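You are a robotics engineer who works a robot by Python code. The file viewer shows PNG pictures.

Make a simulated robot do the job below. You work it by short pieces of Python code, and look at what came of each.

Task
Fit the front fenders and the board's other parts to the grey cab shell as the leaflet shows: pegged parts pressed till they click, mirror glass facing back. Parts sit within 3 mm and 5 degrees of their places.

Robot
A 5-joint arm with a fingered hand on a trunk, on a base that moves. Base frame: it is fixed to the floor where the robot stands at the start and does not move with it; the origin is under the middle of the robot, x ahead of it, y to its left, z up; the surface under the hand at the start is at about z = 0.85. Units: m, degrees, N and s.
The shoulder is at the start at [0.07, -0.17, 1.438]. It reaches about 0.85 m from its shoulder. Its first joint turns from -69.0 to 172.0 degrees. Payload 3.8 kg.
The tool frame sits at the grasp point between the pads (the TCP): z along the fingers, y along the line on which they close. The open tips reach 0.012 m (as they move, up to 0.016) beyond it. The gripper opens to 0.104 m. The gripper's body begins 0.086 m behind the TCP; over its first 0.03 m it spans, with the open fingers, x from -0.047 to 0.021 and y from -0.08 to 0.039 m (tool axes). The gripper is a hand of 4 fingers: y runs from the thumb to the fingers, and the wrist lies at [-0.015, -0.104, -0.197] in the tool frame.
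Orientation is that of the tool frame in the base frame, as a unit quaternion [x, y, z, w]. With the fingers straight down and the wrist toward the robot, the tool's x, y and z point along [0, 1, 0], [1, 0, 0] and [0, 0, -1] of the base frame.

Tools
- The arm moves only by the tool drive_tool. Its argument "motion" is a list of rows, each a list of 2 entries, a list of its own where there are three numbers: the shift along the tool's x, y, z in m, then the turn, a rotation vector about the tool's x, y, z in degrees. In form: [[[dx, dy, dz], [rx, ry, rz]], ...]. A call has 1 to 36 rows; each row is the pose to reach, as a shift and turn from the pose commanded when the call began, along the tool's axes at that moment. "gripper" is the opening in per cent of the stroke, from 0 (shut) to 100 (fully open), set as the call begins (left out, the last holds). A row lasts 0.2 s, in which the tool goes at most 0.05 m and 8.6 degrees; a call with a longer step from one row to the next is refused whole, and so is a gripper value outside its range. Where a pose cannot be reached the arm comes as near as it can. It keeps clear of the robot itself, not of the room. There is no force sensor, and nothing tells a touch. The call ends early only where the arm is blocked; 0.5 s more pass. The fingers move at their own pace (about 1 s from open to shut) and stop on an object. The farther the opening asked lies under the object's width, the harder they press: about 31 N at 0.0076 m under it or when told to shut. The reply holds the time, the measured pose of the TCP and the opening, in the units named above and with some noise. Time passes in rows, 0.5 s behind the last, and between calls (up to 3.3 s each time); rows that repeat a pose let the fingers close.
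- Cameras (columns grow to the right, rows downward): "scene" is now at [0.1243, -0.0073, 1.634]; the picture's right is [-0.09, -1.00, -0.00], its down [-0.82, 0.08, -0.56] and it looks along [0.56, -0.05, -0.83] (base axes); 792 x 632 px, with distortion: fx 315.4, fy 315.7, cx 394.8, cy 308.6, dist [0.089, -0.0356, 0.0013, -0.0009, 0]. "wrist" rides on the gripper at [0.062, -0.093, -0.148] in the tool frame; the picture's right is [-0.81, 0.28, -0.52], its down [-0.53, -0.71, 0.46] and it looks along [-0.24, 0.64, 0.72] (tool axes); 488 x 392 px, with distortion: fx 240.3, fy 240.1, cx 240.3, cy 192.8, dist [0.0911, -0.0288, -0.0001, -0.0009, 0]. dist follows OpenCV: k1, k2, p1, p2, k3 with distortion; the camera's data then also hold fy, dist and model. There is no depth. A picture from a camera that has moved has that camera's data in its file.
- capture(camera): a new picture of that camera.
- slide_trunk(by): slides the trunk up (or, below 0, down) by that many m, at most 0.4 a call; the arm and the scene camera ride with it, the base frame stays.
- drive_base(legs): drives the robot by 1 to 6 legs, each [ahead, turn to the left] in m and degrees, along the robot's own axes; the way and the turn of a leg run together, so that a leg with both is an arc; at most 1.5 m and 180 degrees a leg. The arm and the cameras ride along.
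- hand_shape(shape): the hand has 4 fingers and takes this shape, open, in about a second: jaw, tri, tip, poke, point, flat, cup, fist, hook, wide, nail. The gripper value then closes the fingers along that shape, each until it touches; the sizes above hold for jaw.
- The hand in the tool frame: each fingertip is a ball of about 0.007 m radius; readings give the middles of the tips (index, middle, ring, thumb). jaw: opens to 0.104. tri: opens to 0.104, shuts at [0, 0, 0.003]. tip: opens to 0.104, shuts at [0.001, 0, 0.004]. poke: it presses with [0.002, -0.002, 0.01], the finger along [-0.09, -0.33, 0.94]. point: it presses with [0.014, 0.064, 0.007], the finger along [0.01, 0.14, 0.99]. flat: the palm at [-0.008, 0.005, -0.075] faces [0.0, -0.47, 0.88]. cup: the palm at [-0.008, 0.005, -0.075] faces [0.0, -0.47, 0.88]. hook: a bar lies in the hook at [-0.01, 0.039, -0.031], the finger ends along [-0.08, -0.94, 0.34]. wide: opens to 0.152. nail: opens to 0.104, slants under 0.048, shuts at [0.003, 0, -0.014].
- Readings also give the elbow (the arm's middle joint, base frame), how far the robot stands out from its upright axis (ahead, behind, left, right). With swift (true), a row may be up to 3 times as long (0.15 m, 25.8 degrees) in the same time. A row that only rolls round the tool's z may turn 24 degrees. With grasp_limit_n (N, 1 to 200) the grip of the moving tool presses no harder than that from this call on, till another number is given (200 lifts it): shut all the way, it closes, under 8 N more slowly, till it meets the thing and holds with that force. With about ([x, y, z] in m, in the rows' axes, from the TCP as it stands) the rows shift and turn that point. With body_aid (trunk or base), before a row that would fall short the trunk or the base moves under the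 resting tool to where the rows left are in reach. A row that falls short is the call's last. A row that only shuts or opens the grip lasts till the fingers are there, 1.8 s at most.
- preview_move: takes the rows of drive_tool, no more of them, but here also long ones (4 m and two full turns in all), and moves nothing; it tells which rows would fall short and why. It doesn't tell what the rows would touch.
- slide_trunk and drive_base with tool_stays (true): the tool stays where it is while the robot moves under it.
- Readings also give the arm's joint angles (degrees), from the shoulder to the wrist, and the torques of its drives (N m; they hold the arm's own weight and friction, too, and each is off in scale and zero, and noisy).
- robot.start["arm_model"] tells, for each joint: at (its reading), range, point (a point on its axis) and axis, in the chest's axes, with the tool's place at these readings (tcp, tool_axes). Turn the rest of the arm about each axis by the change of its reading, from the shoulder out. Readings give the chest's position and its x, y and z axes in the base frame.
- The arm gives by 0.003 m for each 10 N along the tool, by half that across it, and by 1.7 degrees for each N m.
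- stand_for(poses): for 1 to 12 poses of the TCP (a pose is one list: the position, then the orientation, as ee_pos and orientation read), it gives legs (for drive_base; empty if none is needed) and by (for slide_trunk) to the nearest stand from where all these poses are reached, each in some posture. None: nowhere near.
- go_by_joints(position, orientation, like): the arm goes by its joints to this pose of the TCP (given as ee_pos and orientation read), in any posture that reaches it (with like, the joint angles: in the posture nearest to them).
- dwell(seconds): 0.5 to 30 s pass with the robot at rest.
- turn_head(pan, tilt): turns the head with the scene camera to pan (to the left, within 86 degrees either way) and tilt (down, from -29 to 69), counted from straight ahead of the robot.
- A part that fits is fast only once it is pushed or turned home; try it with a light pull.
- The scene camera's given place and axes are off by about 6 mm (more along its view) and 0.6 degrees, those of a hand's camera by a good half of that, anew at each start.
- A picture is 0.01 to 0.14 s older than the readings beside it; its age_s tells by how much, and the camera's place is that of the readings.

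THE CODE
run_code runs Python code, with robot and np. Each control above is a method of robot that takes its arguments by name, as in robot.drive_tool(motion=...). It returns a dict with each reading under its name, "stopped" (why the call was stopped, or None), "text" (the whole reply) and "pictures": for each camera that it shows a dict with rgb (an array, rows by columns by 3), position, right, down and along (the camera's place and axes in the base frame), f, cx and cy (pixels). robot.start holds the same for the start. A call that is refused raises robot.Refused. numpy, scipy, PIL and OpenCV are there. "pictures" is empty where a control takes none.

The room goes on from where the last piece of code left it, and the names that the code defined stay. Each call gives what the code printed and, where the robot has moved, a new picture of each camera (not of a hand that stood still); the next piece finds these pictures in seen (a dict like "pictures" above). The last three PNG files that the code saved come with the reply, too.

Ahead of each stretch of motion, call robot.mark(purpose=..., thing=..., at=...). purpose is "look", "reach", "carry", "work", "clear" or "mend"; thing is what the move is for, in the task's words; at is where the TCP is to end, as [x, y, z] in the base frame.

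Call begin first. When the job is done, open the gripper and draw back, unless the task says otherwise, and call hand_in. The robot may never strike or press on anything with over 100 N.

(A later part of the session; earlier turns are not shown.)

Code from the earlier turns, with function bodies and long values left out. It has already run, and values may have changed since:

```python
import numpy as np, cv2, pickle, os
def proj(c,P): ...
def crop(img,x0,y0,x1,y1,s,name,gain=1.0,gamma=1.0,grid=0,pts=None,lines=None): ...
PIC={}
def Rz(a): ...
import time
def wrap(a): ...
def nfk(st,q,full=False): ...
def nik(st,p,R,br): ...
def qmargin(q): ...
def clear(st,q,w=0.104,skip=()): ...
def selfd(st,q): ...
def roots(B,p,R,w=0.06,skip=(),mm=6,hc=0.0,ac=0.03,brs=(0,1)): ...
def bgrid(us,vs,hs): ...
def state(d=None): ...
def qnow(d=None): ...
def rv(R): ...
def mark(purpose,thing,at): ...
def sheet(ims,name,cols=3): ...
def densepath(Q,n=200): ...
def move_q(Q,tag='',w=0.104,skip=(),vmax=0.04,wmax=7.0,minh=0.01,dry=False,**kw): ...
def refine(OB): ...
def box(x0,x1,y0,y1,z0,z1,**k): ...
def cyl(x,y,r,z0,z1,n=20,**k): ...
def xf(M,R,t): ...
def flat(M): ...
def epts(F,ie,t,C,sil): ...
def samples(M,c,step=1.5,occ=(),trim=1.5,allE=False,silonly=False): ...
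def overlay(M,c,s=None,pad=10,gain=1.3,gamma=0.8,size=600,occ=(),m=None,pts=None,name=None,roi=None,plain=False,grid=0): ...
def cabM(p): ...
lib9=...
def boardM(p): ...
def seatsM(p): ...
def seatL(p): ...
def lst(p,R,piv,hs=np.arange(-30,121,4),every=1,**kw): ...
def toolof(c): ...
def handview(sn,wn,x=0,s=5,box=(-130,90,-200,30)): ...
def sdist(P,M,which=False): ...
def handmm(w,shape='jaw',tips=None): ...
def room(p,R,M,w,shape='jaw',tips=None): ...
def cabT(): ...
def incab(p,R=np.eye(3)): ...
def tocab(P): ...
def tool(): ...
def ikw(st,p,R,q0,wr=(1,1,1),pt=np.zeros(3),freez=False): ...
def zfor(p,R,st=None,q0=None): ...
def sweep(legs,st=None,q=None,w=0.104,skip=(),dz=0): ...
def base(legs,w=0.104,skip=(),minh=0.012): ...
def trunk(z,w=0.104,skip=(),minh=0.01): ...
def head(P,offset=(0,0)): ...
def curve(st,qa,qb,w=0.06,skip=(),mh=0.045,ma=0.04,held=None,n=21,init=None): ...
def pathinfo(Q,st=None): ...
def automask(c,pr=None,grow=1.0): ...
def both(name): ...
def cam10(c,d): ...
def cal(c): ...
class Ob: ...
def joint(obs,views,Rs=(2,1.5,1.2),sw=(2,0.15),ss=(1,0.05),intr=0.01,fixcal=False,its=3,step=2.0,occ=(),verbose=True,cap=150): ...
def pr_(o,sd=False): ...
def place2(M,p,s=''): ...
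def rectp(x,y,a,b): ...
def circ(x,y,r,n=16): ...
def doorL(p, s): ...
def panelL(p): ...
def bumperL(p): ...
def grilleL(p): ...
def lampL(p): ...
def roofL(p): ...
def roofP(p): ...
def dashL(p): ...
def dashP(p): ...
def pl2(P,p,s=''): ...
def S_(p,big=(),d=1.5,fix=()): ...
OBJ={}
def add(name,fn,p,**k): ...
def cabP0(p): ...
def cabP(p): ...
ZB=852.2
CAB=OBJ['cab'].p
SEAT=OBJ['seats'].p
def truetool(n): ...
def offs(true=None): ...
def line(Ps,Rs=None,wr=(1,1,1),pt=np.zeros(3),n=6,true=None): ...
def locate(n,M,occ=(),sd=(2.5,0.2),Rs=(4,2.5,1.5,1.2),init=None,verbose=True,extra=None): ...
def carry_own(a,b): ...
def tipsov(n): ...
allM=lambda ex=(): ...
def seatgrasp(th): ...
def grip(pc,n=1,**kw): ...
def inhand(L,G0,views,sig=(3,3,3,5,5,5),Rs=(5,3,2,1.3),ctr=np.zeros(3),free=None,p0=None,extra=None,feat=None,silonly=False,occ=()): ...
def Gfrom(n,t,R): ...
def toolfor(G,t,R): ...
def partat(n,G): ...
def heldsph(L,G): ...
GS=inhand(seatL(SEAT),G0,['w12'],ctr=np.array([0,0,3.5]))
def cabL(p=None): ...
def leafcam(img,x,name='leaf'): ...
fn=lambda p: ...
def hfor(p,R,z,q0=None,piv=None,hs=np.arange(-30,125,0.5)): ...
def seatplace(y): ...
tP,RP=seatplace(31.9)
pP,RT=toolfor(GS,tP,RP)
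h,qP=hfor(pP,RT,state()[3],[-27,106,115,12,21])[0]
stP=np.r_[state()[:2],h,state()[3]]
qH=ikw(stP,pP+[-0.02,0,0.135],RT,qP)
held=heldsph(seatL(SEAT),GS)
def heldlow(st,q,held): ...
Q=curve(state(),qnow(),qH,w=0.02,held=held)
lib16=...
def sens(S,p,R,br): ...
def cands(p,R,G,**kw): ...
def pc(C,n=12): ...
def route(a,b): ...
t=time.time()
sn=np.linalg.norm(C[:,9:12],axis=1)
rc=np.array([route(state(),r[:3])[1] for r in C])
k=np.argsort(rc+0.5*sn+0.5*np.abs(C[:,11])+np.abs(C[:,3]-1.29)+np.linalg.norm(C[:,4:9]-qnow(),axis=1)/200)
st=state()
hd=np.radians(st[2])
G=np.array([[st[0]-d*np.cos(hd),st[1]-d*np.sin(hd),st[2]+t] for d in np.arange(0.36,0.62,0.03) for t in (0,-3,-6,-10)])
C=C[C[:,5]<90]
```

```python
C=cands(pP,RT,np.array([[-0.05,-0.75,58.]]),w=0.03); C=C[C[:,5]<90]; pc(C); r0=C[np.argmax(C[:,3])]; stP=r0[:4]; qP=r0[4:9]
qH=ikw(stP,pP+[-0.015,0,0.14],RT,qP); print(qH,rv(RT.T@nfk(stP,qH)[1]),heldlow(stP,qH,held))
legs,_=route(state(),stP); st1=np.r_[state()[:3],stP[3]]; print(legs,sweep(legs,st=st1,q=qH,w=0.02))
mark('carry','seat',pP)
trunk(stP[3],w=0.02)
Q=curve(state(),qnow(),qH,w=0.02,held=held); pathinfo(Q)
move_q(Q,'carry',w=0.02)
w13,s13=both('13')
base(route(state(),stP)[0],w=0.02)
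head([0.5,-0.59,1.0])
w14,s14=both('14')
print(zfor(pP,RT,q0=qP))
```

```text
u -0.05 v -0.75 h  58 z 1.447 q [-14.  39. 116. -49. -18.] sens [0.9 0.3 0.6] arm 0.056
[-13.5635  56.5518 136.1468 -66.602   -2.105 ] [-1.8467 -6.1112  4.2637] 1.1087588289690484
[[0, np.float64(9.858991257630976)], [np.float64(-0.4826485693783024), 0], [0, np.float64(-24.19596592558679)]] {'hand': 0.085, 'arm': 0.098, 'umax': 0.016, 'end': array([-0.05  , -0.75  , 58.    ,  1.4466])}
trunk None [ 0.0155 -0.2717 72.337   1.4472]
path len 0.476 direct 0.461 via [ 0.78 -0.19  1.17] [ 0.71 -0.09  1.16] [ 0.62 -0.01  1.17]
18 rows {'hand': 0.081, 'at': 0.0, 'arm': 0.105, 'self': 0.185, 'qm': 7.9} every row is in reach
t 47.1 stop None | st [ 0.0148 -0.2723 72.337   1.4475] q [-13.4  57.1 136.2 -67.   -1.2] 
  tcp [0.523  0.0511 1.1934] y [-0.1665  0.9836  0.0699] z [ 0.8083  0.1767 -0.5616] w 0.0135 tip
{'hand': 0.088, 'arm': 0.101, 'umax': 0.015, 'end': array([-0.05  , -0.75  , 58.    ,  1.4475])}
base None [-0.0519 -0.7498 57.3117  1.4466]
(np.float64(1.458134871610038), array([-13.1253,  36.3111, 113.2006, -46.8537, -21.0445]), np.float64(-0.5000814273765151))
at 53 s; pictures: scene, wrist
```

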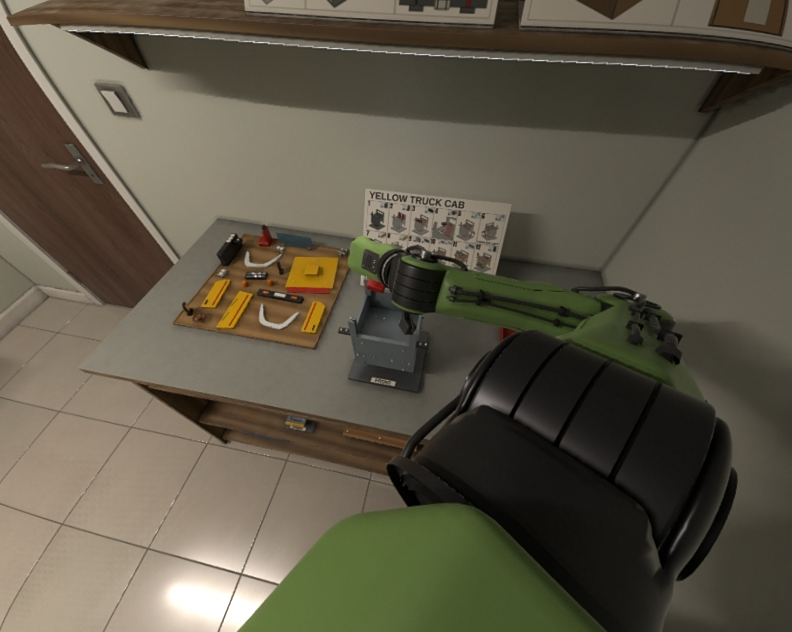

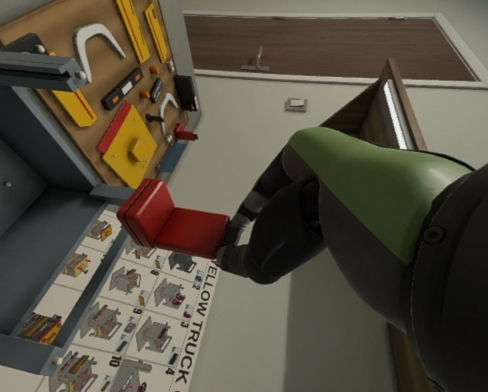

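```python
def seatL(p):
    return [box(p['pi'],p['cl']-p['pi'],-p['cw']/2+p['pi'],p['cw']/2-p['pi'],0,p['ph'],rho=p['r0']),box(0,p['cl'],-p['cw']/2,p['cw']/2,p['ph']+0.01,p['ch'],rho=p['r1']),
      box(p['b0'],p['b0']+p['bt'],-p['bw']/2,p['bw']/2,p['ch']-0.01,p['bh'],rho=p['r1']),
      box(p['h0'],p['h0']+p['ht'],-p['hw']/2,p['hw']/2,p['bh']-2,p['hh'],rho=p['r1'])]
o=OBJ['seats']; o.p.update(r0=1.2,r1=2.0,ph=6.5,pi=0.05); o.p0=dict(o.p); o.sig.update(ph=1,pi=0.5,b0=0.5,z=0.3); o.skip|={'w11','w12','w13','w14','s11','s12','s13','s14'}
for k in ('doors','panel','roof','bumper','grille','lamps','dash'): OBJ[k].sig['z']=0.2; OBJ[k].p['z']=ZB; OBJ[k].p0=dict(OBJ[k].p)
def maskheld(n,L,G,grow=3):
    c=PIC[n]; t,R=partat('w'+n[1:],G); m=np.zeros(c['mask'].shape,np.uint8); automask(c,toolof(PIC['w'+n[1:]]))
    for p in xf(L,R,t):
        uv=proj(cal(c),p['A']/1000); k=len(p['poly'])
        if p.get('decal'): continue
        cv2.fillPoly(m,[np.round(uv[:k]).astype(np.int32)],1); cv2.fillPoly(m,[np.round(uv[k:2*k]).astype(np.int32)],1)
        for i in range(k): cv2.fillConvexPoly(m,np.round(uv[[i,(i+1)%k,k+(i+1)%k,k+i]]).astype(np.int32),1)
    c['mask']=c['mask']|(cv2.dilate(m,np.ones((2*grow+1,2*grow+1),np.uint8))>0)
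def unmask(n): automask(PIC[n],toolof(PIC['w'+n[1:]]))
for n in ('w13','w14','s13','s14'): maskheld(n,seatL(o.p),GS)
locate('w14',OBJ['cab'].M()+allM(('cab','seats')),Rs=(6,4,2,1.3))
VW=['w0','w2','w3','w6','w8','w9','w10','w14','s0','s1','s2','s3','s6','s8','s9','s13','s14']
joint(list(OBJ.values()),VW,Rs=(2,1.3),its=2); CAB=OBJ['cab'].p; SEAT=OBJ['seats'].p; pr_(OBJ['seats'],True); pr_(OBJ['cab'])
for n in ('w13','w14'): unmask(n)
for v in (['w12'],['w13'],['w14']): print(inhand(seatL(SEAT),GS,v,ctr=np.array([0,0,3.5]),Rs=(2,1.3))[0])
GS=inhand(seatL(SEAT),GS,['w12','w13','w14'],ctr=np.array([0,0,3.5]),Rs=(2,1.3)); print(GS)
sheet([overlay(inhand.Ms[1],'w13',size=600,gain=1.8),overlay(OBJ['cab'].M(),'w14',roi=(0,30,200,392),size=800,gain=1.8,pts=cabP(CAB))],'a.png')
```

```text
w14 n 2404 mad 0.25 true-cam [-3.95 -1.31 -0.16] [-0.04 -0.16  0.08] ee-cam [ 0.5 -1.2  1.2]
wrist [ 1.29  2.27  1.06  0.29  0.25 -0.1   0.   -0.   -0.   -0.  ] [0.82 0.82 0.78 0.07 0.06 0.07 0.01 0.01 0.01 0.01]
scene [ 6.03  8.03  9.98 -0.46  0.25  0.48 -0.   -0.   -0.    0.  ] [0.67 0.61 0.86 0.03 0.05 0.05 0.01 0.01 0.01 0.01]
w0 1279 0.26 own(C) [-1.  -1.3  0.9] [-0.14  0.06 -0.02]
w2 1197 0.24 own(C) [ 1.4 -1.2  0.4] [-0.06  0.13  0.09]
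w3 1221 0.25 own(C) [ 0.5 -0.8  0. ] [0.01 0.17 0.11]
w6 1890 0.25 own(C) [ 0.  -0.5 -0.8] [-0.07 -0.02 -0.07]
w8 803 0.18 own(C) [1.8 0.6 0.2] [-0.02  0.12 -0.1 ]
w9 412 0.14 own(C) [ 1.3  0.2 -2.8] [ 0.01 -0.11  0.11]
w10 482 0.16 own(C) [ 0.2 -0.8 -3. ] [ 0.09 -0.09  0.04]
w14 1890 0.22 own(C) [-3.2 -1.2 -0.2] [-0.01 -0.14  0.06]
s0 1498 0.2 own(C) [0.3 0.2 0.7] [ 0.01  0.03 -0.01]
s1 1913 0.23 own(C) [-0.5  0.4  0.5] [-0.05  0.05  0.02]
s2 1484 0.24 own(C) [ 0.4  0.1 -0. ] [-0.    0.02  0.  ]
s3 1546 0.22 own(C) [ 0.2 -0.1 -0.2] [ 0.01  0.01 -0.  ]
s6 1763 0.23 own(C) [ 0.1 -0.1 -0.3] [0.02 0.   0.01]
s8 760 0.2 own(C) [ 0.3  0.9 -0.7] [ 0.02  0.02 -0.01]
s9 1539 0.24 own(C) [-0.3 -0.2 -0.6] [ 0.01 -0.01  0.02]
s13 827 0.23 own(C) [-0.   0.  -0.3] [ 0.01 -0.   -0.01]
s14 1162 0.27 own(C) [-0.5 -0.3  0.8] [-0.02 -0.   -0.01]
seats cl=39.6(0.2) cw=40.4(0.1) ch=14.7(0.2) b0=0.3(0.2) bt=8.3(0.2) bw=37.3(0.2) bh=65.5(0.2) h0=0.8(0.2) ht=7.1(0.3) hw=18.9(0.2) hh=77.5(0.2) yaw1=98.3(0.3) u1=865.4(0.7) v1=-66.0(0.7) yaw2=90.5(0.2) u2=861.3(0.7) v2=-306.8(0.7) z=851.9(0.2) pi=0.2(0.1) ph=6.7(0.2) r0=1.2 r1=2.0
cab u=420.3 v=-593.2 yaw=-0.6 W=74.7 L=140.2 tw=5.8 zt=1029.2 zb=908.8 zp=1085.1 a0=16.3 a1=50.8 za=963.4 fpl=13.8 fpw=14.6 rpl=14.0 rpw=14.6 m0=0.1 m1=14.1 mw=103.8 mz0=1031.6 mz1=1037.4 s0=0.5 s1=3.3 s2=7.1 s3=13.7 sw=60.0 tf=10.0 ztf=1029.1 tr=6.3 ztr=1043.1 bl=5.8 bz=1075.5 zf=973.2 b0=-25.0 b1=164.4 bw=95.7 bz1=856.4 ph=3.3 rx=133.8 ry=67.0 fx=8.1 fy=70.0 mx=6.8 my1=97.4 my2=85.3 sx=101.9 sy1=42.8 sy2=20.9 d1x=97.0 d1z=1013.3 d2x=32.8 d2z=1004.3 f1x=92.1 f1z=973.7 f2x=47.7 f2z=968.3 ly1=64.5 ly2=48.5 lz=956.1 gy=22.2 gz=955.8 by=49.9 buz=922.3 py1=48.7 pz1=1013.0 py2=-47.8 pz2=1012.5 dx=25.0 dy1=40.2 dy2=-24.3
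tx=1.03(0.10) ty=-0.19(0.14) tz=0.11(0.28) rx=-0.23(0.17) ry=-0.20(0.27) rz=-0.08(0.13)
   w12:n480/0.19
[54.7022 -0.2753 54.6609]
tx=0.34(0.08) ty=0.68(0.16) tz=0.86(0.28) rx=0.75(0.24) ry=1.55(0.25) rz=0.28(0.14)
   w13:n507/0.52
[55.5452  0.0816 53.7409]
tx=0.32(0.09) ty=0.02(0.15) tz=0.32(0.28) rx=0.28(0.19) ry=1.17(0.27) rz=0.50(0.14)
   w14:n520/0.51
[55.1945  0.0344 53.5654]
tx=0.47(0.06) ty=0.09(0.10) tz=0.27(0.18) rx=0.28(0.12) ry=0.98(0.17) rz=0.11(0.09)
   w12:n449/0.55 w13:n492/0.47 w14:n508/0.48
(array([55.1888, -0.2621, 53.6937]), array([[ 0.6322, -0.0162, -0.7746],
       [-0.0386, -0.9992, -0.0106],
       [-0.7738,  0.0366, -0.6324]]))
at 53 s; pictures: a.png
```

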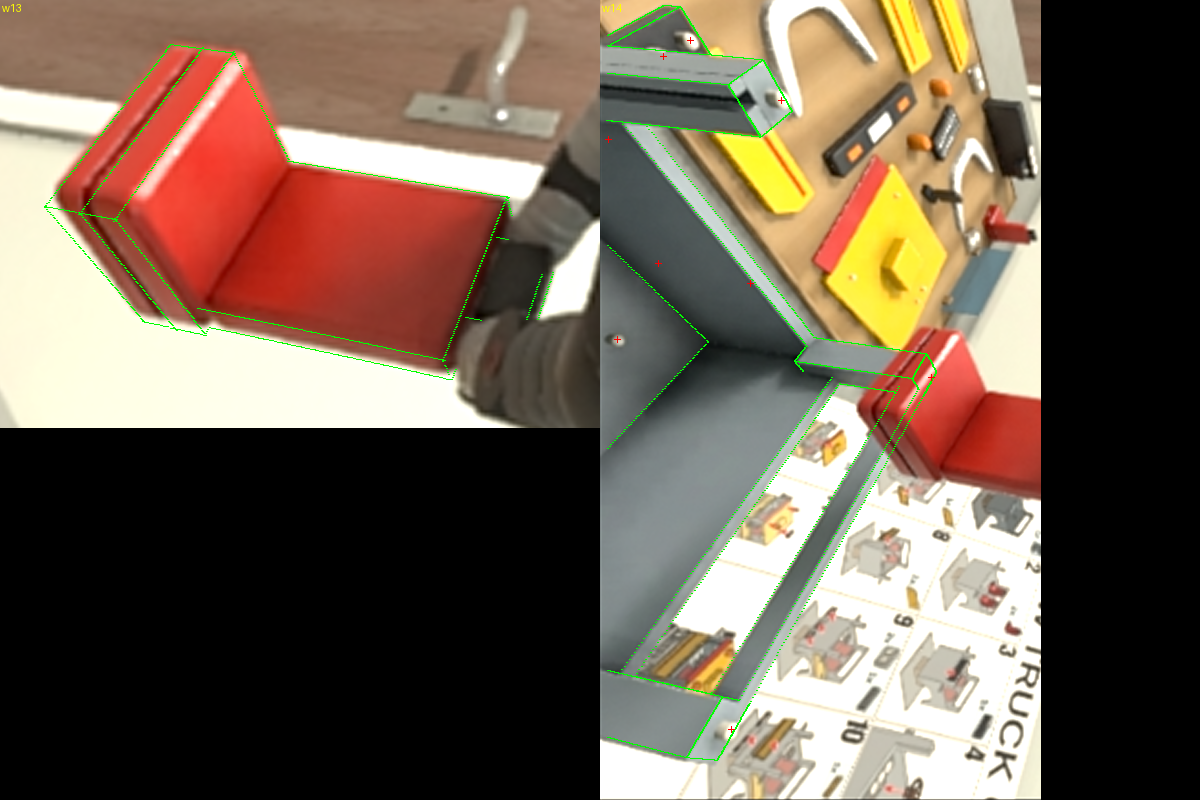

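```python
for gm in (1.0,1.6,2.2):
    ft=lambda I,gm=gm:(np.clip(I,0,255)/110)**gm*110/gm
    print('gamma',gm)
    for v in ('w12','w13','w14'):
        Gx=inhand(lambda p:seatL({**SEAT,**p}),GS,[v],ctr=np.array([0,0,3.5]),Rs=(2,1.3),feat=ft,free=dict(r0=1,r1=1),p0=dict(r0=1.2,r1=2.)); print('   hole mid',(Gx[0]+Gx[1]@[20,0,0]).round(2))
I=PIC['w13']['rgb']; print(I[236:268,170].round(0).tolist()[10:24])
crop(PIC['w14'],110,170,250,270,9,'a.png',gain=1.3)
```

```text
gamma 1.0
tx=0.40(0.10) ty=0.25(0.21) tz=0.80(0.39) rx=-0.28(0.18) ry=-0.87(0.28) rz=-0.30(0.13) r0=1.02(0.18) r1=1.66(0.13)
   w12:n471/0.16
   hole mid [67.7  -0.96 40.04]
tx=-0.07(0.09) ty=0.90(0.18) tz=0.98(0.35) rx=1.27(0.21) ry=0.28(0.28) rz=0.80(0.14) r0=0.41(0.21) r1=1.75(0.13)
   w13:n527/0.41
   hole mid [67.95  0.05 38.84]
tx=-0.20(0.09) ty=0.35(0.17) tz=1.21(0.32) rx=0.70(0.20) ry=0.02(0.29) rz=1.18(0.13) r0=0.09(0.20) r1=1.20(0.13)
   w14:n537/0.41
   hole mid [67.66  0.29 39.39]
gamma 1.6
tx=0.36(0.12) ty=0.08(0.22) tz=0.33(0.41) rx=-0.43(0.20) ry=-0.99(0.33) rz=-0.33(0.15) r0=0.63(0.21) r1=1.66(0.14)
   w12:n444/0.14
   hole mid [67.58 -1.08 39.72]
tx=-0.38(0.09) ty=1.48(0.20) tz=1.70(0.38) rx=2.49(0.23) ry=0.78(0.28) rz=1.22(0.13) r0=-0.02(0.20) r1=1.11(0.13)
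   w13:n504/0.28
   hole mid [67.95  0.42 38.94]
tx=-0.47(0.08) ty=1.39(0.18) tz=1.87(0.33) rx=2.25(0.25) ry=0.82(0.28) rz=1.16(0.14) r0=0.02(0.19) r1=1.17(0.12)
   w14:n475/0.28
   hole mid [67.88  0.4  39.06]
gamma 2.2
tx=0.30(0.13) ty=-0.06(0.24) tz=-0.03(0.45) rx=-0.56(0.22) ry=-0.98(0.36) rz=-0.42(0.16) r0=0.39(0.23) r1=1.68(0.15)
   w12:n371/0.12
   hole mid [67.52 -1.24 39.35]
tx=-0.51(0.08) ty=1.30(0.18) tz=1.08(0.33) rx=2.73(0.20) ry=0.96(0.26) rz=1.17(0.13) r0=-0.01(0.18) r1=1.16(0.12)
   w13:n416/0.16
   hole mid [67.92  0.03 38.1 ]
tx=-0.58(0.09) ty=1.29(0.19) tz=1.35(0.34) rx=2.37(0.27) ry=0.90(0.30) rz=1.06(0.14) r0=-0.14(0.21) r1=1.20(0.13)
   w14:n415/0.23
   hole mid [67.82  0.1  38.45]
[[68.0, 20.0, 14.0], [72.0, 27.0, 20.0], [77.0, 36.0, 29.0], [71.0, 38.0, 28.0], [96.0, 74.0, 61.0], [158.0, 147.0, 130.0], [156.0, 151.0, 132.0], [153.0, 149.0, 130.0], [153.0, 149.0, 129.0], [153.0, 149.0, 129.0], [153.0, 149.0, 129.0], [153.0, 149.0, 129.0], [153.0, 149.0, 129.0], [153.0, 150.0, 130.0]]
at 53 s; pictures: a.png
```

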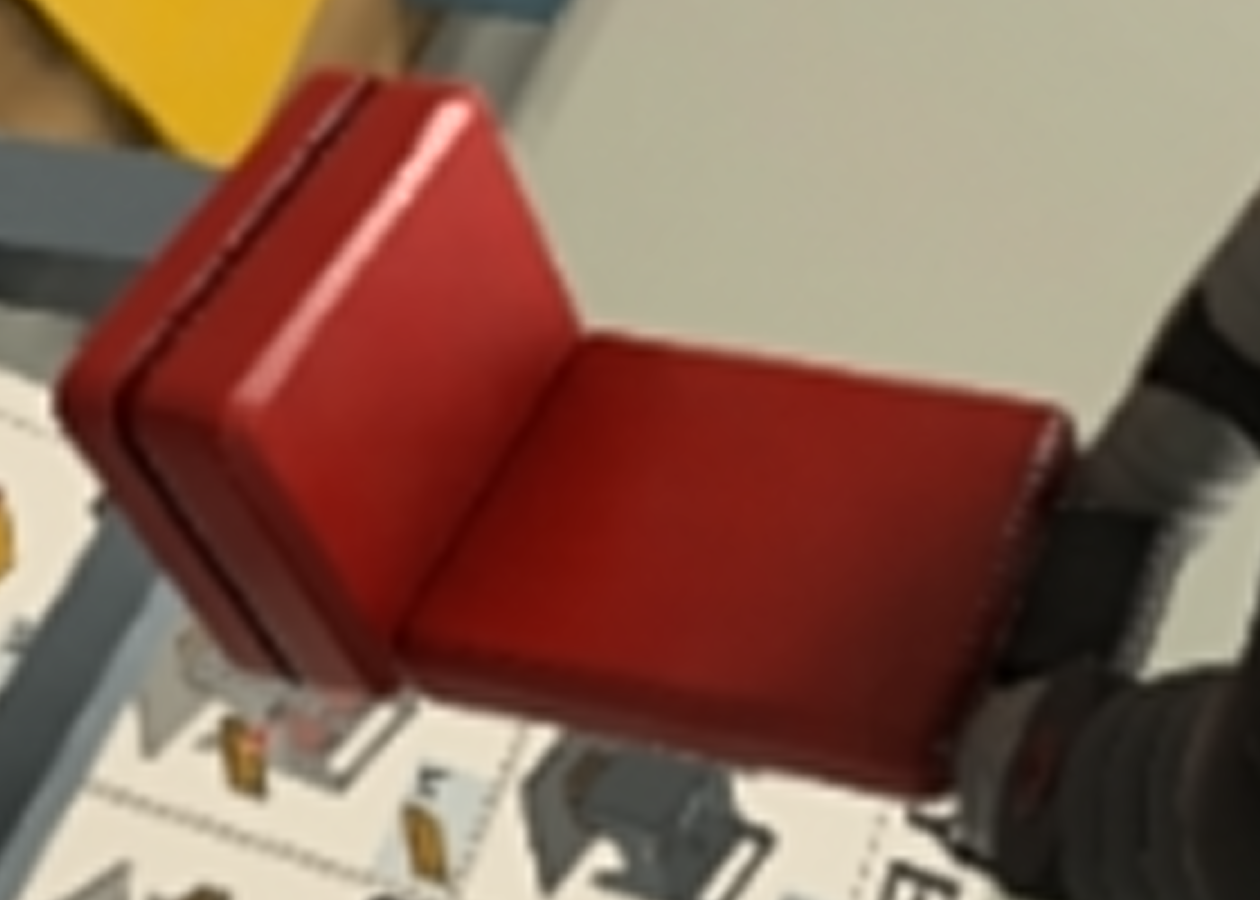

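```python
old=lib9[lib9.index('def measure('):lib9.index('def fit(')]
new=r'''def measure(M,c,R=2.5,occ=(),thr=3.0,feat=None,silonly=False,step=1.5):
    F,ie,t,sil=samples(M,c,step,occ,silonly=silonly)
    if not len(ie): return None
    C=c['position']*1000; P=epts(F,ie,t,C,sil); uv=proj(c,P/1000); d=proj(c,(P+0.01*(F[1]-F[0])[ie])/1000)-uv; d/=np.linalg.norm(d,axis=1,keepdims=True); n=np.c_[-d[:,1],d[:,0]]
    g=np.arange(-R-1.25,R+1.26,0.125); I=c['rgb'].astype(np.float32); I=I if feat is None else feat(I).astype(np.float32); IL=((np.clip(I,0,255)/110)**2.2*50).astype(np.float32)
    def grad(I):
        pr=0
        for a in (-0.7,0,0.7):
            X=(uv[:,None]+g[None,:,None]*n[:,None]+a*d[:,None]).astype(np.float32); pr=pr+cv2.remap(I,X[...,0],X[...,1],cv2.INTER_CUBIC,borderMode=cv2.BORDER_REPLICATE).reshape(len(uv),len(g),-1)/3
        return np.linalg.norm(pr[:,8:]-pr[:,:-8],axis=2)/np.sqrt(pr.shape[2])
    G=grad(I); GL=grad(IL); gg=g[4:-4]; r=np.arange(len(G))
    pk=(G[:,1:-1]>=G[:,:-2])&(G[:,1:-1]>G[:,2:])&(np.abs(gg[1:-1])<=R+0.25); sc=np.where(pk,np.sqrt(G[:,1:-1])*np.exp(-0.5*(gg[1:-1]/(0.7*R))**2),0); j0=sc.argmax(1)+1; st=G[r,j0]
    pl=(GL[:,1:-1]>=GL[:,:-2])&(GL[:,1:-1]>GL[:,2:])&(np.abs(gg[1:-1][None]-gg[j0][:,None])<0.8); s2=np.where(pl,GL[:,1:-1],0); j=s2.argmax(1)+1
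    y0,y1,y2=GL[r,j-1],GL[r,j],GL[r,j+1]; off=gg[j]+0.125*0.5*(y0-y2)/(y0-2*y1+y2-1e-9); k=(sc.max(1)>0)&(st>thr)&(s2.max(1)>0)
    soft=(~sil)&(F[4][ie]>0.7)
    return dict(ie=ie[k],t=t[k],sil=sil[k],pt=(uv+off[:,None]*n)[k],n=n[k],w=(np.minimum(1,np.sqrt(st/15))*np.where(soft,0.25,1))[k])
'''
lib9=lib9.replace(old,new); exec(new); open('/workdir/lib9.py','w').write(lib9)
o=OBJ['seats']; o.sig.update(r0=0.7,r1=0.7); o.p0.update(r0=1.0,r1=1.7)
maskheld('w14',seatL(o.p),GS)
joint(list(OBJ.values()),VW,Rs=(1.6,1.2),its=2); CAB=OBJ['cab'].p; SEAT=OBJ['seats'].p
for k in OBJ: pr_(OBJ[k])
unmask('w14')
for v in (['w11'],['w12'],['w13'],['w14']): Gx=inhand(seatL(SEAT),GS,v,ctr=np.array([0,0,3.5]),Rs=(2.5,1.6,1.2)); print('   hole mid',(Gx[0]+Gx[1]@[20,0,0]).round(2),'headrest',(Gx[0]+Gx[1]@[4.2,0,73]).round(2))
```

```text
wrist [ 1.51  2.21  0.56  0.31  0.27 -0.1  -0.   -0.   -0.   -0.  ] [0.82 0.82 0.78 0.07 0.06 0.07 0.01 0.01 0.01 0.01]
scene [ 6.07  7.79 10.02 -0.45  0.24  0.49 -0.   -0.   -0.    0.  ] [0.68 0.61 0.87 0.03 0.05 0.05 0.01 0.01 0.01 0.01]
w0 1303 0.26 own(C) [-0.7 -1.3  0.8] [-0.11  0.07 -0.02]
w2 1168 0.26 own(C) [ 0.7 -1.   0.1] [-0.07  0.05  0.08]
w3 1204 0.25 own(C) [ 0.1 -0.3 -0.2] [-0.04  0.08  0.09]
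w6 1890 0.26 own(C) [ 0.  -0.1 -0.9] [-0.07 -0.01 -0.05]
w8 863 0.16 own(C) [1.2 0.6 0.5] [-0.05  0.07 -0.09]
w9 405 0.16 own(C) [ 1.1  0.1 -1.6] [ 0.1  -0.08  0.11]
w10 484 0.16 own(C) [-0.1 -0.8 -2.1] [ 0.14 -0.07  0.04]
w14 1866 0.21 own(C) [-2.7 -0.9 -0.2] [ 0.   -0.16  0.05]
s0 1506 0.2 own(C) [0.2 0.2 0.6] [ 0.01  0.03 -0.01]
s1 1895 0.23 own(C) [-0.3  0.4  0.3] [-0.05  0.04  0.03]
s2 1480 0.25 own(C) [ 0.3  0.  -0.1] [-0.    0.01  0.  ]
s3 1525 0.22 own(C) [0.2 0.  0. ] [ 0.01  0.02 -0.01]
s6 1760 0.23 own(C) [ 0.1  0.  -0.1] [ 0.01  0.01 -0.  ]
s8 751 0.2 own(C) [ 0.4  0.7 -0.5] [ 0.01  0.01 -0.01]
s9 1530 0.23 own(C) [-0.2 -0.2 -0.6] [ 0.01 -0.01  0.02]
s13 856 0.26 own(C) [ 0.   0.  -0.3] [ 0.    0.   -0.01]
s14 1161 0.27 own(C) [-0.5 -0.4  0.7] [-0.01 -0.01 -0.  ]
doors u1=600.8 v1=-6.3 yaw1=6.1 u2=570.8 v2=-339.9 yaw2=182.5 z=852.2 L=116.2 H=43.3 t=9.0 cx=14.0 cy=19.6 sx=0.3 sy=-11.5 sl=104.3 sw=5.1 hx=-40.6 hy=11.6 hl=18.9 hw=5.8
panel u=551.0 v=-98.4 yaw=1.9 z=852.1 H=47.4 t=9.1 x0=-66.2 x1=65.9 x2=71.5 x3=-72.4 sy=-10.7 sl=124.0 sw=5.0
bumper u=627.2 v=-206.7 yaw=88.0 z=852.1 L=150.2 H=21.1 t=13.8 wy=-0.1 wl=35.7 ww=12.1 ox=48.1 oy=-0.5 ol=17.5 ow=6.7
grille u=695.6 v=-91.4 yaw=-79.8 z=852.2 L=68.2 H=24.3 t=11.1
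lamps u1=840.0 v1=-114.1 yaw1=79.3 u2=685.7 v2=18.9 yaw2=-0.1 z=852.2 L=28.6 H=20.7 t=9.7 lx=7.2 ly=2.1 lr=5.4 lz=1.6
roof u=750.6 v=-269.6 yaw=9.5 z=852.6 L=142.6 W=153.7 t=8.4 kx=-3.2 kl=42.7 kw=42.4 kh=23.9 vl=20.9 vw=135.3 vz=8.3 bx=-50.8 by=54.2 hx=53.3 hy=8.9 pz=12.4
dash u=776.9 v=35.5 yaw=-87.5 z=852.1 T=19.7 L=111.6 H=54.8 bl=19.9 by=32.3 bw=24.4 b0=36.0 b1=46.5 dy=28.4 dd=15.3 dr=6.2 px=22.5
seats cl=39.9 cw=40.3 ch=15.6 b0=0.2 bt=9.2 bw=36.9 bh=66.0 h0=1.1 ht=7.2 hw=19.0 hh=78.2 yaw1=98.9 u1=865.7 v1=-66.0 yaw2=90.7 u2=861.1 v2=-307.0 z=852.3 pi=0.5 ph=7.6 r0=0.9 r1=1.6
cab u=420.4 v=-593.0 yaw=-0.6 W=74.6 L=140.1 tw=5.6 zt=1029.7 zb=909.9 zp=1085.6 a0=16.0 a1=50.6 za=964.2 fpl=13.8 fpw=14.5 rpl=14.0 rpw=14.5 m0=0.0 m1=14.1 mw=103.8 mz0=1031.7 mz1=1037.9 s0=0.5 s1=3.3 s2=7.1 s3=13.9 sw=60.0 tf=9.8 ztf=1029.7 tr=6.3 ztr=1043.6 bl=5.7 bz=1075.6 zf=973.5 b0=-24.9 b1=164.2 bw=95.8 bz1=856.7 ph=3.4 rx=133.6 ry=67.0 fx=8.1 fy=69.9 mx=6.8 my1=97.3 my2=85.3 sx=101.8 sy1=42.9 sy2=20.9 d1x=96.9 d1z=1013.8 d2x=33.0 d2z=1005.0 f1x=92.1 f1z=974.2 f2x=47.7 f2z=968.8 ly1=64.5 ly2=48.5 lz=956.7 gy=22.2 gz=956.3 by=49.9 buz=922.8 py1=48.6 pz1=1013.5 py2=-47.8 pz2=1013.0 dx=25.0 dy1=40.2 dy2=-24.3
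tx=-0.41(0.15) ty=2.05(0.23) tz=1.48(0.38) rx=6.34(0.32) ry=1.55(0.44) rz=-0.18(0.28)
   w11:n363/0.68
   hole mid [68.33 -2.92 37.51] headrest [0.91 0.78 5.59]
tx=0.85(0.11) ty=-0.33(0.14) tz=-0.17(0.29) rx=-0.55(0.18) ry=-1.45(0.29) rz=-0.27(0.14)
   w12:n466/0.19
   hole mid [67.78 -1.34 39.76] headrest [ 2.12 -1.52  4.16]
tx=0.34(0.10) ty=0.28(0.13) tz=-0.32(0.27) rx=2.44(0.18) ry=0.03(0.27) rz=1.54(0.14)
   w13:n458/0.23
   hole mid [68.21 -0.42 37.83] headrest [ 1.67 -0.92  3.91]
tx=0.19(0.10) ty=0.31(0.14) tz=0.01(0.28) rx=2.45(0.19) ry=0.34(0.28) rz=1.51(0.15)
   w14:n487/0.30
   hole mid [68.25 -0.4  37.79] headrest [ 1.52 -0.88  4.24]
at 53 s; pictures: none, as the robot has not moved
```

```python
GS=inhand(seatL(SEAT),GS,['w13','w14'],ctr=np.array([0,0,3.5]),Rs=(2.5,1.6,1.2))
ims=[]
for v in ('w11','w12','w13','w14'):
    t,R=partat(v,GS); M=xf(seatL(SEAT),R,t); ims.append(overlay(M,v,roi=(108,172,245,265),size=685,gain=1.5,m=measure(M,cal(v),1.5,step=1)))
sheet(ims,'a.png',2)
```

```text
tx=0.27(0.07) ty=0.30(0.10) tz=-0.16(0.20) rx=2.46(0.13) ry=0.15(0.19) rz=1.54(0.10)
   w13:n465/0.24 w14:n488/0.31
at 53 s; pictures: a.png
```

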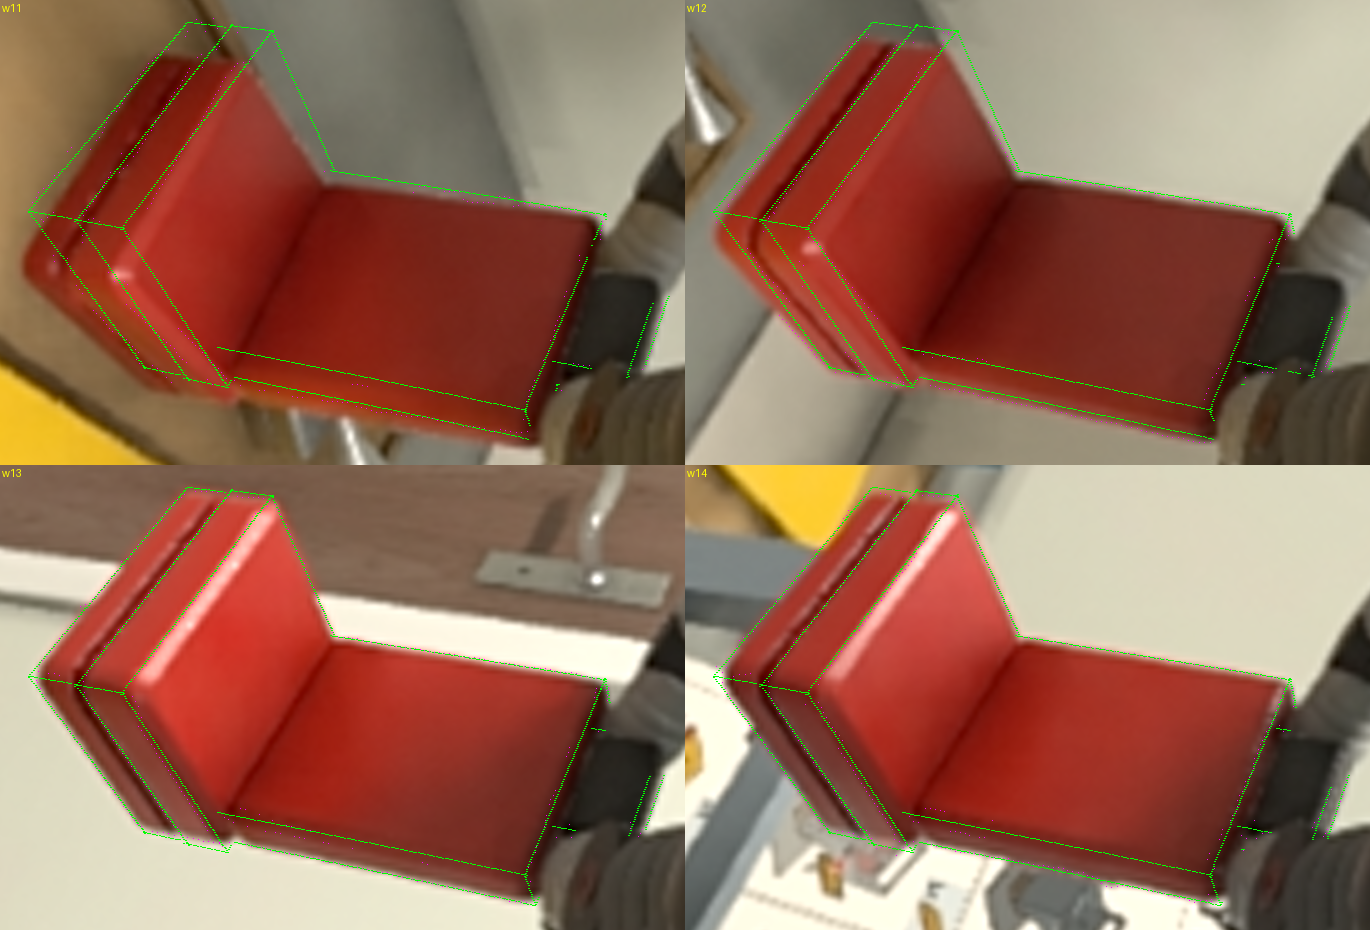

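```python
lib17=r'''
def surfpts(L,d=3.0):
    A,B,_,_,_=flat([p for p in L if p['solid']]); return np.concatenate([np.linspace(a,b,max(2,int(np.linalg.norm(a-b)/d))) for a,b in zip(A,B)])
def fine(Q,M,w,shape,L=None,G=None,true=None,n=14):
    st,q0,dp,dR=offs(true); QQ=densepath([q0]+list(Q),n); out={}; SP=None if L is None else surfpts(L)@G[1].T+G[0]
    for q in QQ:
        p,R=nfk(st,q); p=(p+dp)*1000; R=dR@R; r=room(p,R,M,w,shape)
        if SP is not None: r['part']=round(float(sdist(p+SP@R.T,M).min()),1)
        for k in r: out[k]=min(out.get(k,1e9),r[k])
    print('room',out); return out
def shifted(true,dz): return true[0]+np.array([0,0,dz]),true[1]
def report(n,G,tP,RP,ctr=np.zeros(3)):
    t,R=partat(n,G); e=RP.T@(t+R@ctr-tP-RP@ctr); print(n,'part off its place (part axes): mm',e.round(2),'deg',rv(RP.T@R).round(2)); return e
def relook(name,M,L,G,prev,ctr=np.array([0,0,3.5]),Rs=(4,2.5,1.5,1.2),sig=(2,2,2,3,3,3),RsG=(3,1.8,1.2),sd=(2.5,0.2)):
    both(name); n='w'+name
    if L is not None:
        G=inhand(L,G,[n],ctr=ctr,Rs=RsG,sig=sig); maskheld(n,L,G)
    locate(n,M,init=carry_own(prev,n) if prev else None,Rs=Rs,sd=sd); unmask(n); return G
def look2(n,M,L,G,pts=None,size=900,roi=None,name='a.png',gain=1.6):
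    Mh=[] if L is None else xf(L,*partat('w'+n[1:],G)[::-1]); return overlay(M+Mh,n,size=size,roi=roi,pts=pts,name=name,gain=gain)
'''
open('/workdir/lib17.py','w').write(lib17); exec(lib17)
MC=cabM(CAB); tP,RP=seatplace(31.9); pP,RT=toolfor(GS,tP,RP); tr=truetool('w14'); dp=offs(tr)[2]
z,qP,sl=zfor(pP-dp,RT,q0=qP); print(z,qP,sl,state())
dz=z-state()[3]
if abs(dz)>0.004: trunk(z,w=0.02); tr=shifted(tr,state()[3]-(z-dz))
Q=line([pP+[-0.008,0,0.075],pP+[-0.002,0,0.022]],[RT,RT],pt=(GS[0]+GS[1]@[20,0,0])/1000,true=tr)
fine(Q,MC,19,'tip',seatL(SEAT),GS,tr)
```

```text
1.2922773057901071 [-34.8917 108.16   132.4194 -54.4421  51.1999] -3.2518643506322107 [-0.052  -0.7508 57.3534  1.4473]
Traceback (most recent call last):
  File "code54", line 27, in <module>
    if abs(dz)>0.004: trunk(z,w=0.02); tr=shifted(tr,state()[3]-(z-dz))
                      ~~~~~^^^^^^^^^^
AssertionError: {'hand': -0.053, 'arm': 0.031, 'umax': -0.052, 'end': array([-0.052 , -0.7508, 57.3534,  1.2923])}
at 53 s; pictures: none, as the robot has not moved
```

```python
def zfor(p,R,st=None,q0=None,tol=35):
    st=state() if st is None else st; r=roots(np.array([st[:3]]),p,R,skip=('cab','parts','leaf'),hc=-1,ac=0.0,mm=2)
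    if not len(r): return None
    k=np.argmin(np.abs(r[:,1]-st[3])) if q0 is None else np.argmin(np.linalg.norm(r[:,2:7]-q0,axis=1))
    if q0 is not None and np.abs(r[k,2:7]-q0).max()>tol: return None
    return r[k,1],r[k,2:7],r[k,7]
qP=np.array([-13,36,113,-47,-21.]); print(RT.T)
print(hfor(pP-dp,RT,state()[3],qP))
q=ikw(state(),pP-dp,RT,qP); print(q,rv(RT.T@nfk(state(),q)[1]))
```

```text
[[-0.6306 -0.0037 -0.7761]
 [-0.0006  1.     -0.0043]
 [ 0.7761 -0.0022 -0.6306]]
[(np.float64(59.155576701189645), array([-17.4482,  43.8778, 114.867 , -43.7435, -14.087 ]))]
[-14.7139  39.3298 114.3173 -43.9363 -19.9259] [ 0.2292 -1.0374  0.721 ]
at 53 s; pictures: none, as the robot has not moved
```

```python
hm=np.array([SEAT['cl']/2,0,0])
Q=line([pP+[-0.008,0,0.075],pP+[-0.002,0,0.022]],[RT,RT],pt=(GS[0]+GS[1]@hm)/1000,true=tr)
r=fine(Q,MC,19,'tip',seatL(SEAT),GS,tr); assert min(r.values())>4
move_q(Q,'down',w=0.02,skip=('cab',),vmax=0.025)
GS=relook('15',MC,seatL(SEAT),GS,'w14'); report('w15',GS,tP,RP,hm)
look2('w15',MC,seatL(SEAT),GS,pts=cabP(CAB),roi=(0,0,330,392),size=1100)
```

```text
orientation left over (tool axes) [ 0.13 -1.57  1.1 ]
room {'index': 10.0, 'middle': 24.6, 'ring': 28.1, 'thumb': 14.4, 'palm': 27.6, 'wrist': 52.2, 'cam': 36.7, 'part': 12.3}
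7 rows {'hand': 0.205, 'at': 0.99, 'arm': 0.072, 'self': 0.183, 'qm': 7.7} every row is in reach
t 55.3 stop None | st [-0.052  -0.7509 57.3534  1.4473] q [-15.2  41.9 118.6 -47.5 -17.4] 
  tcp [ 0.5344 -0.5618  1.0745] y [0.0109 0.9999 0.0112] z [ 0.7912 -0.0018 -0.6116] w 0.0135 tip
tx=-0.32(0.12) ty=0.30(0.15) tz=0.76(0.34) rx=-0.33(0.22) ry=0.38(0.35) rz=-0.45(0.17)
   w15:n455/0.31
w15 n 1563 mad 0.23 true-cam [-1.83 -1.59 -1.01] [-0.11 -0.   -0.07] ee-cam [ 0.4 -2.   0.8]
w15 part off its place (part axes): mm [ 1.56 -1.28 21.93] deg [-0.63  1.24 -0.23]
at 55 s; pictures: scene, wrist, a.png
```

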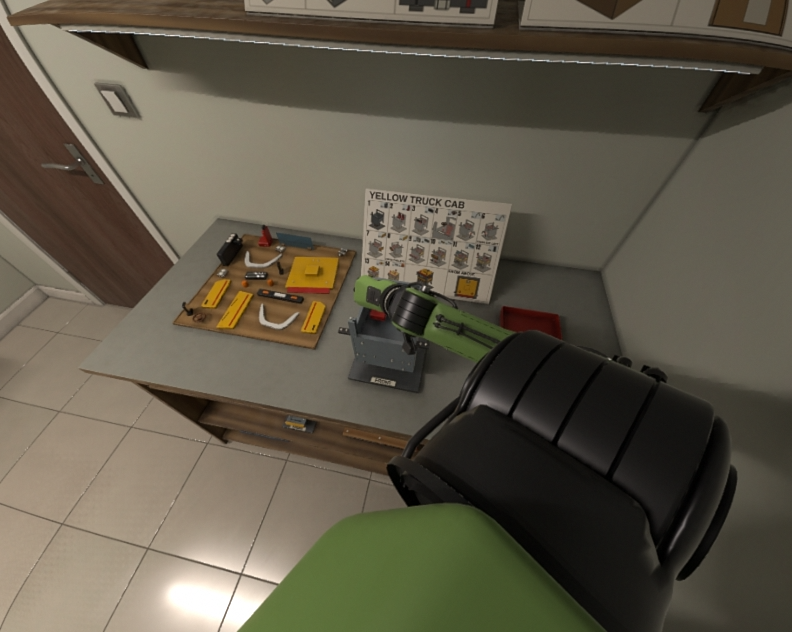

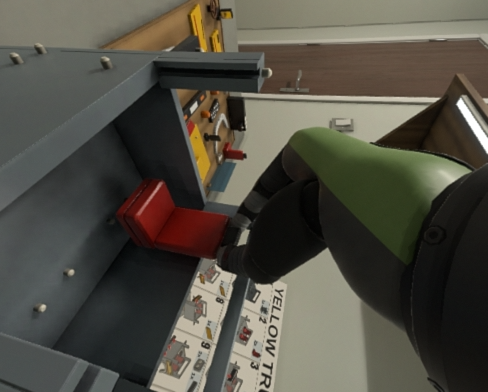

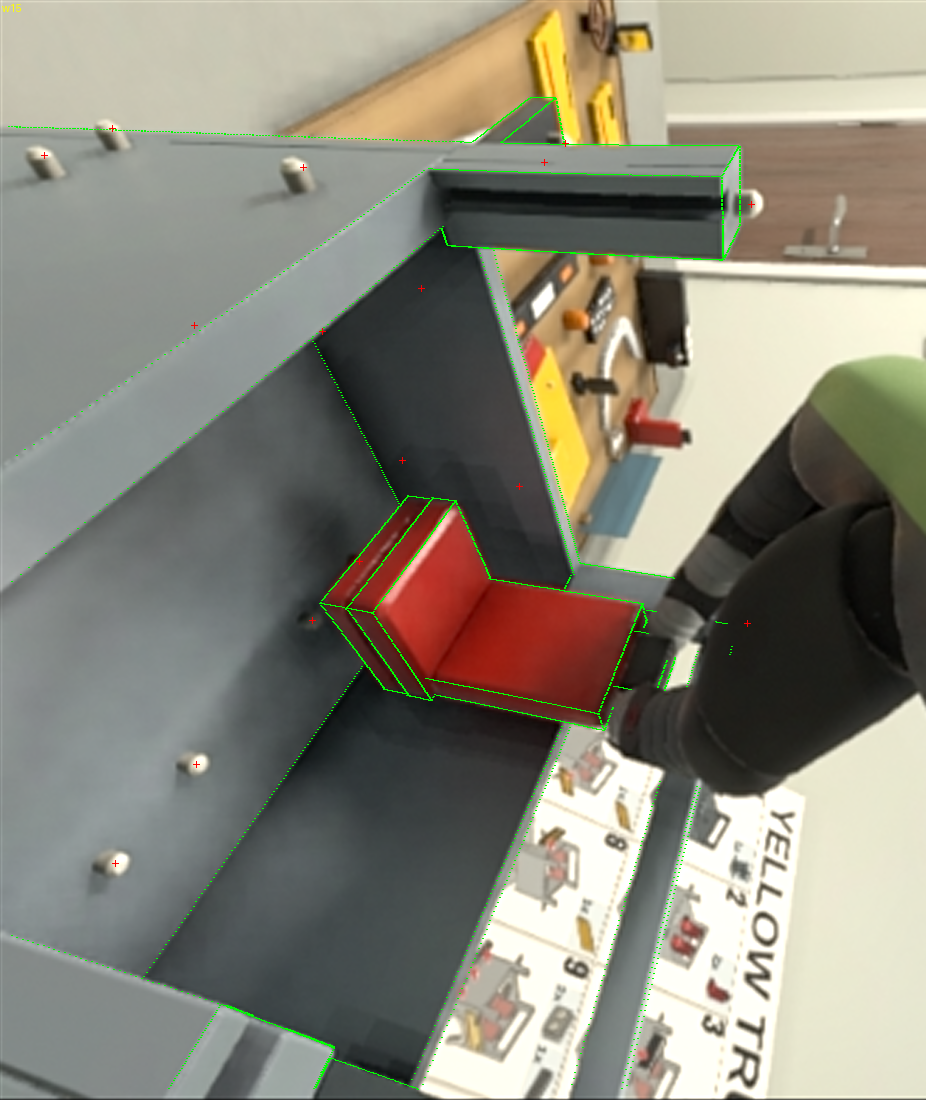

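```python
sheet([crop(PIC['w15'],0,35,120,80,10,None,gain=1.6),crop(PIC['w15'],20,255,140,320,10,None,gain=1.6),],'a.png',1)
def pegs(p):
    P=cabP0({**p,'ph':0}); M=[]
    for x,y,z in P:
        if x==0: R=np.array([[0,-1,0],[0,0,1],[-1,0,0.]]).T
        elif abs(abs(y)-p['W'])<1e-6: R=np.array([[-np.sign(y),0,0],[0,0,1],[0,np.sign(y),0.]]).T
        else: R=np.eye(3)
        M.append(cyl(0,0,p['pr'],-0.5,p['pl'],n=12,R=R,t=[x,y,z],rho=p['pc'],smooth=100))
    return M
def cabF(p): return cabM(p)+xf(pegs(p),Rz(p['yaw']),np.array([p['u'],p['v'],0]))
CAB.update(pr=2.0,pl=5.0,pc=0.9)
sheet([overlay(cabF(CAB),'w15',roi=r,s=10,gain=1.6) for r in ((0,35,120,80),(20,255,140,320))],'b.png',1)
```

```text
at 55 s; pictures: a.png, b.png
```

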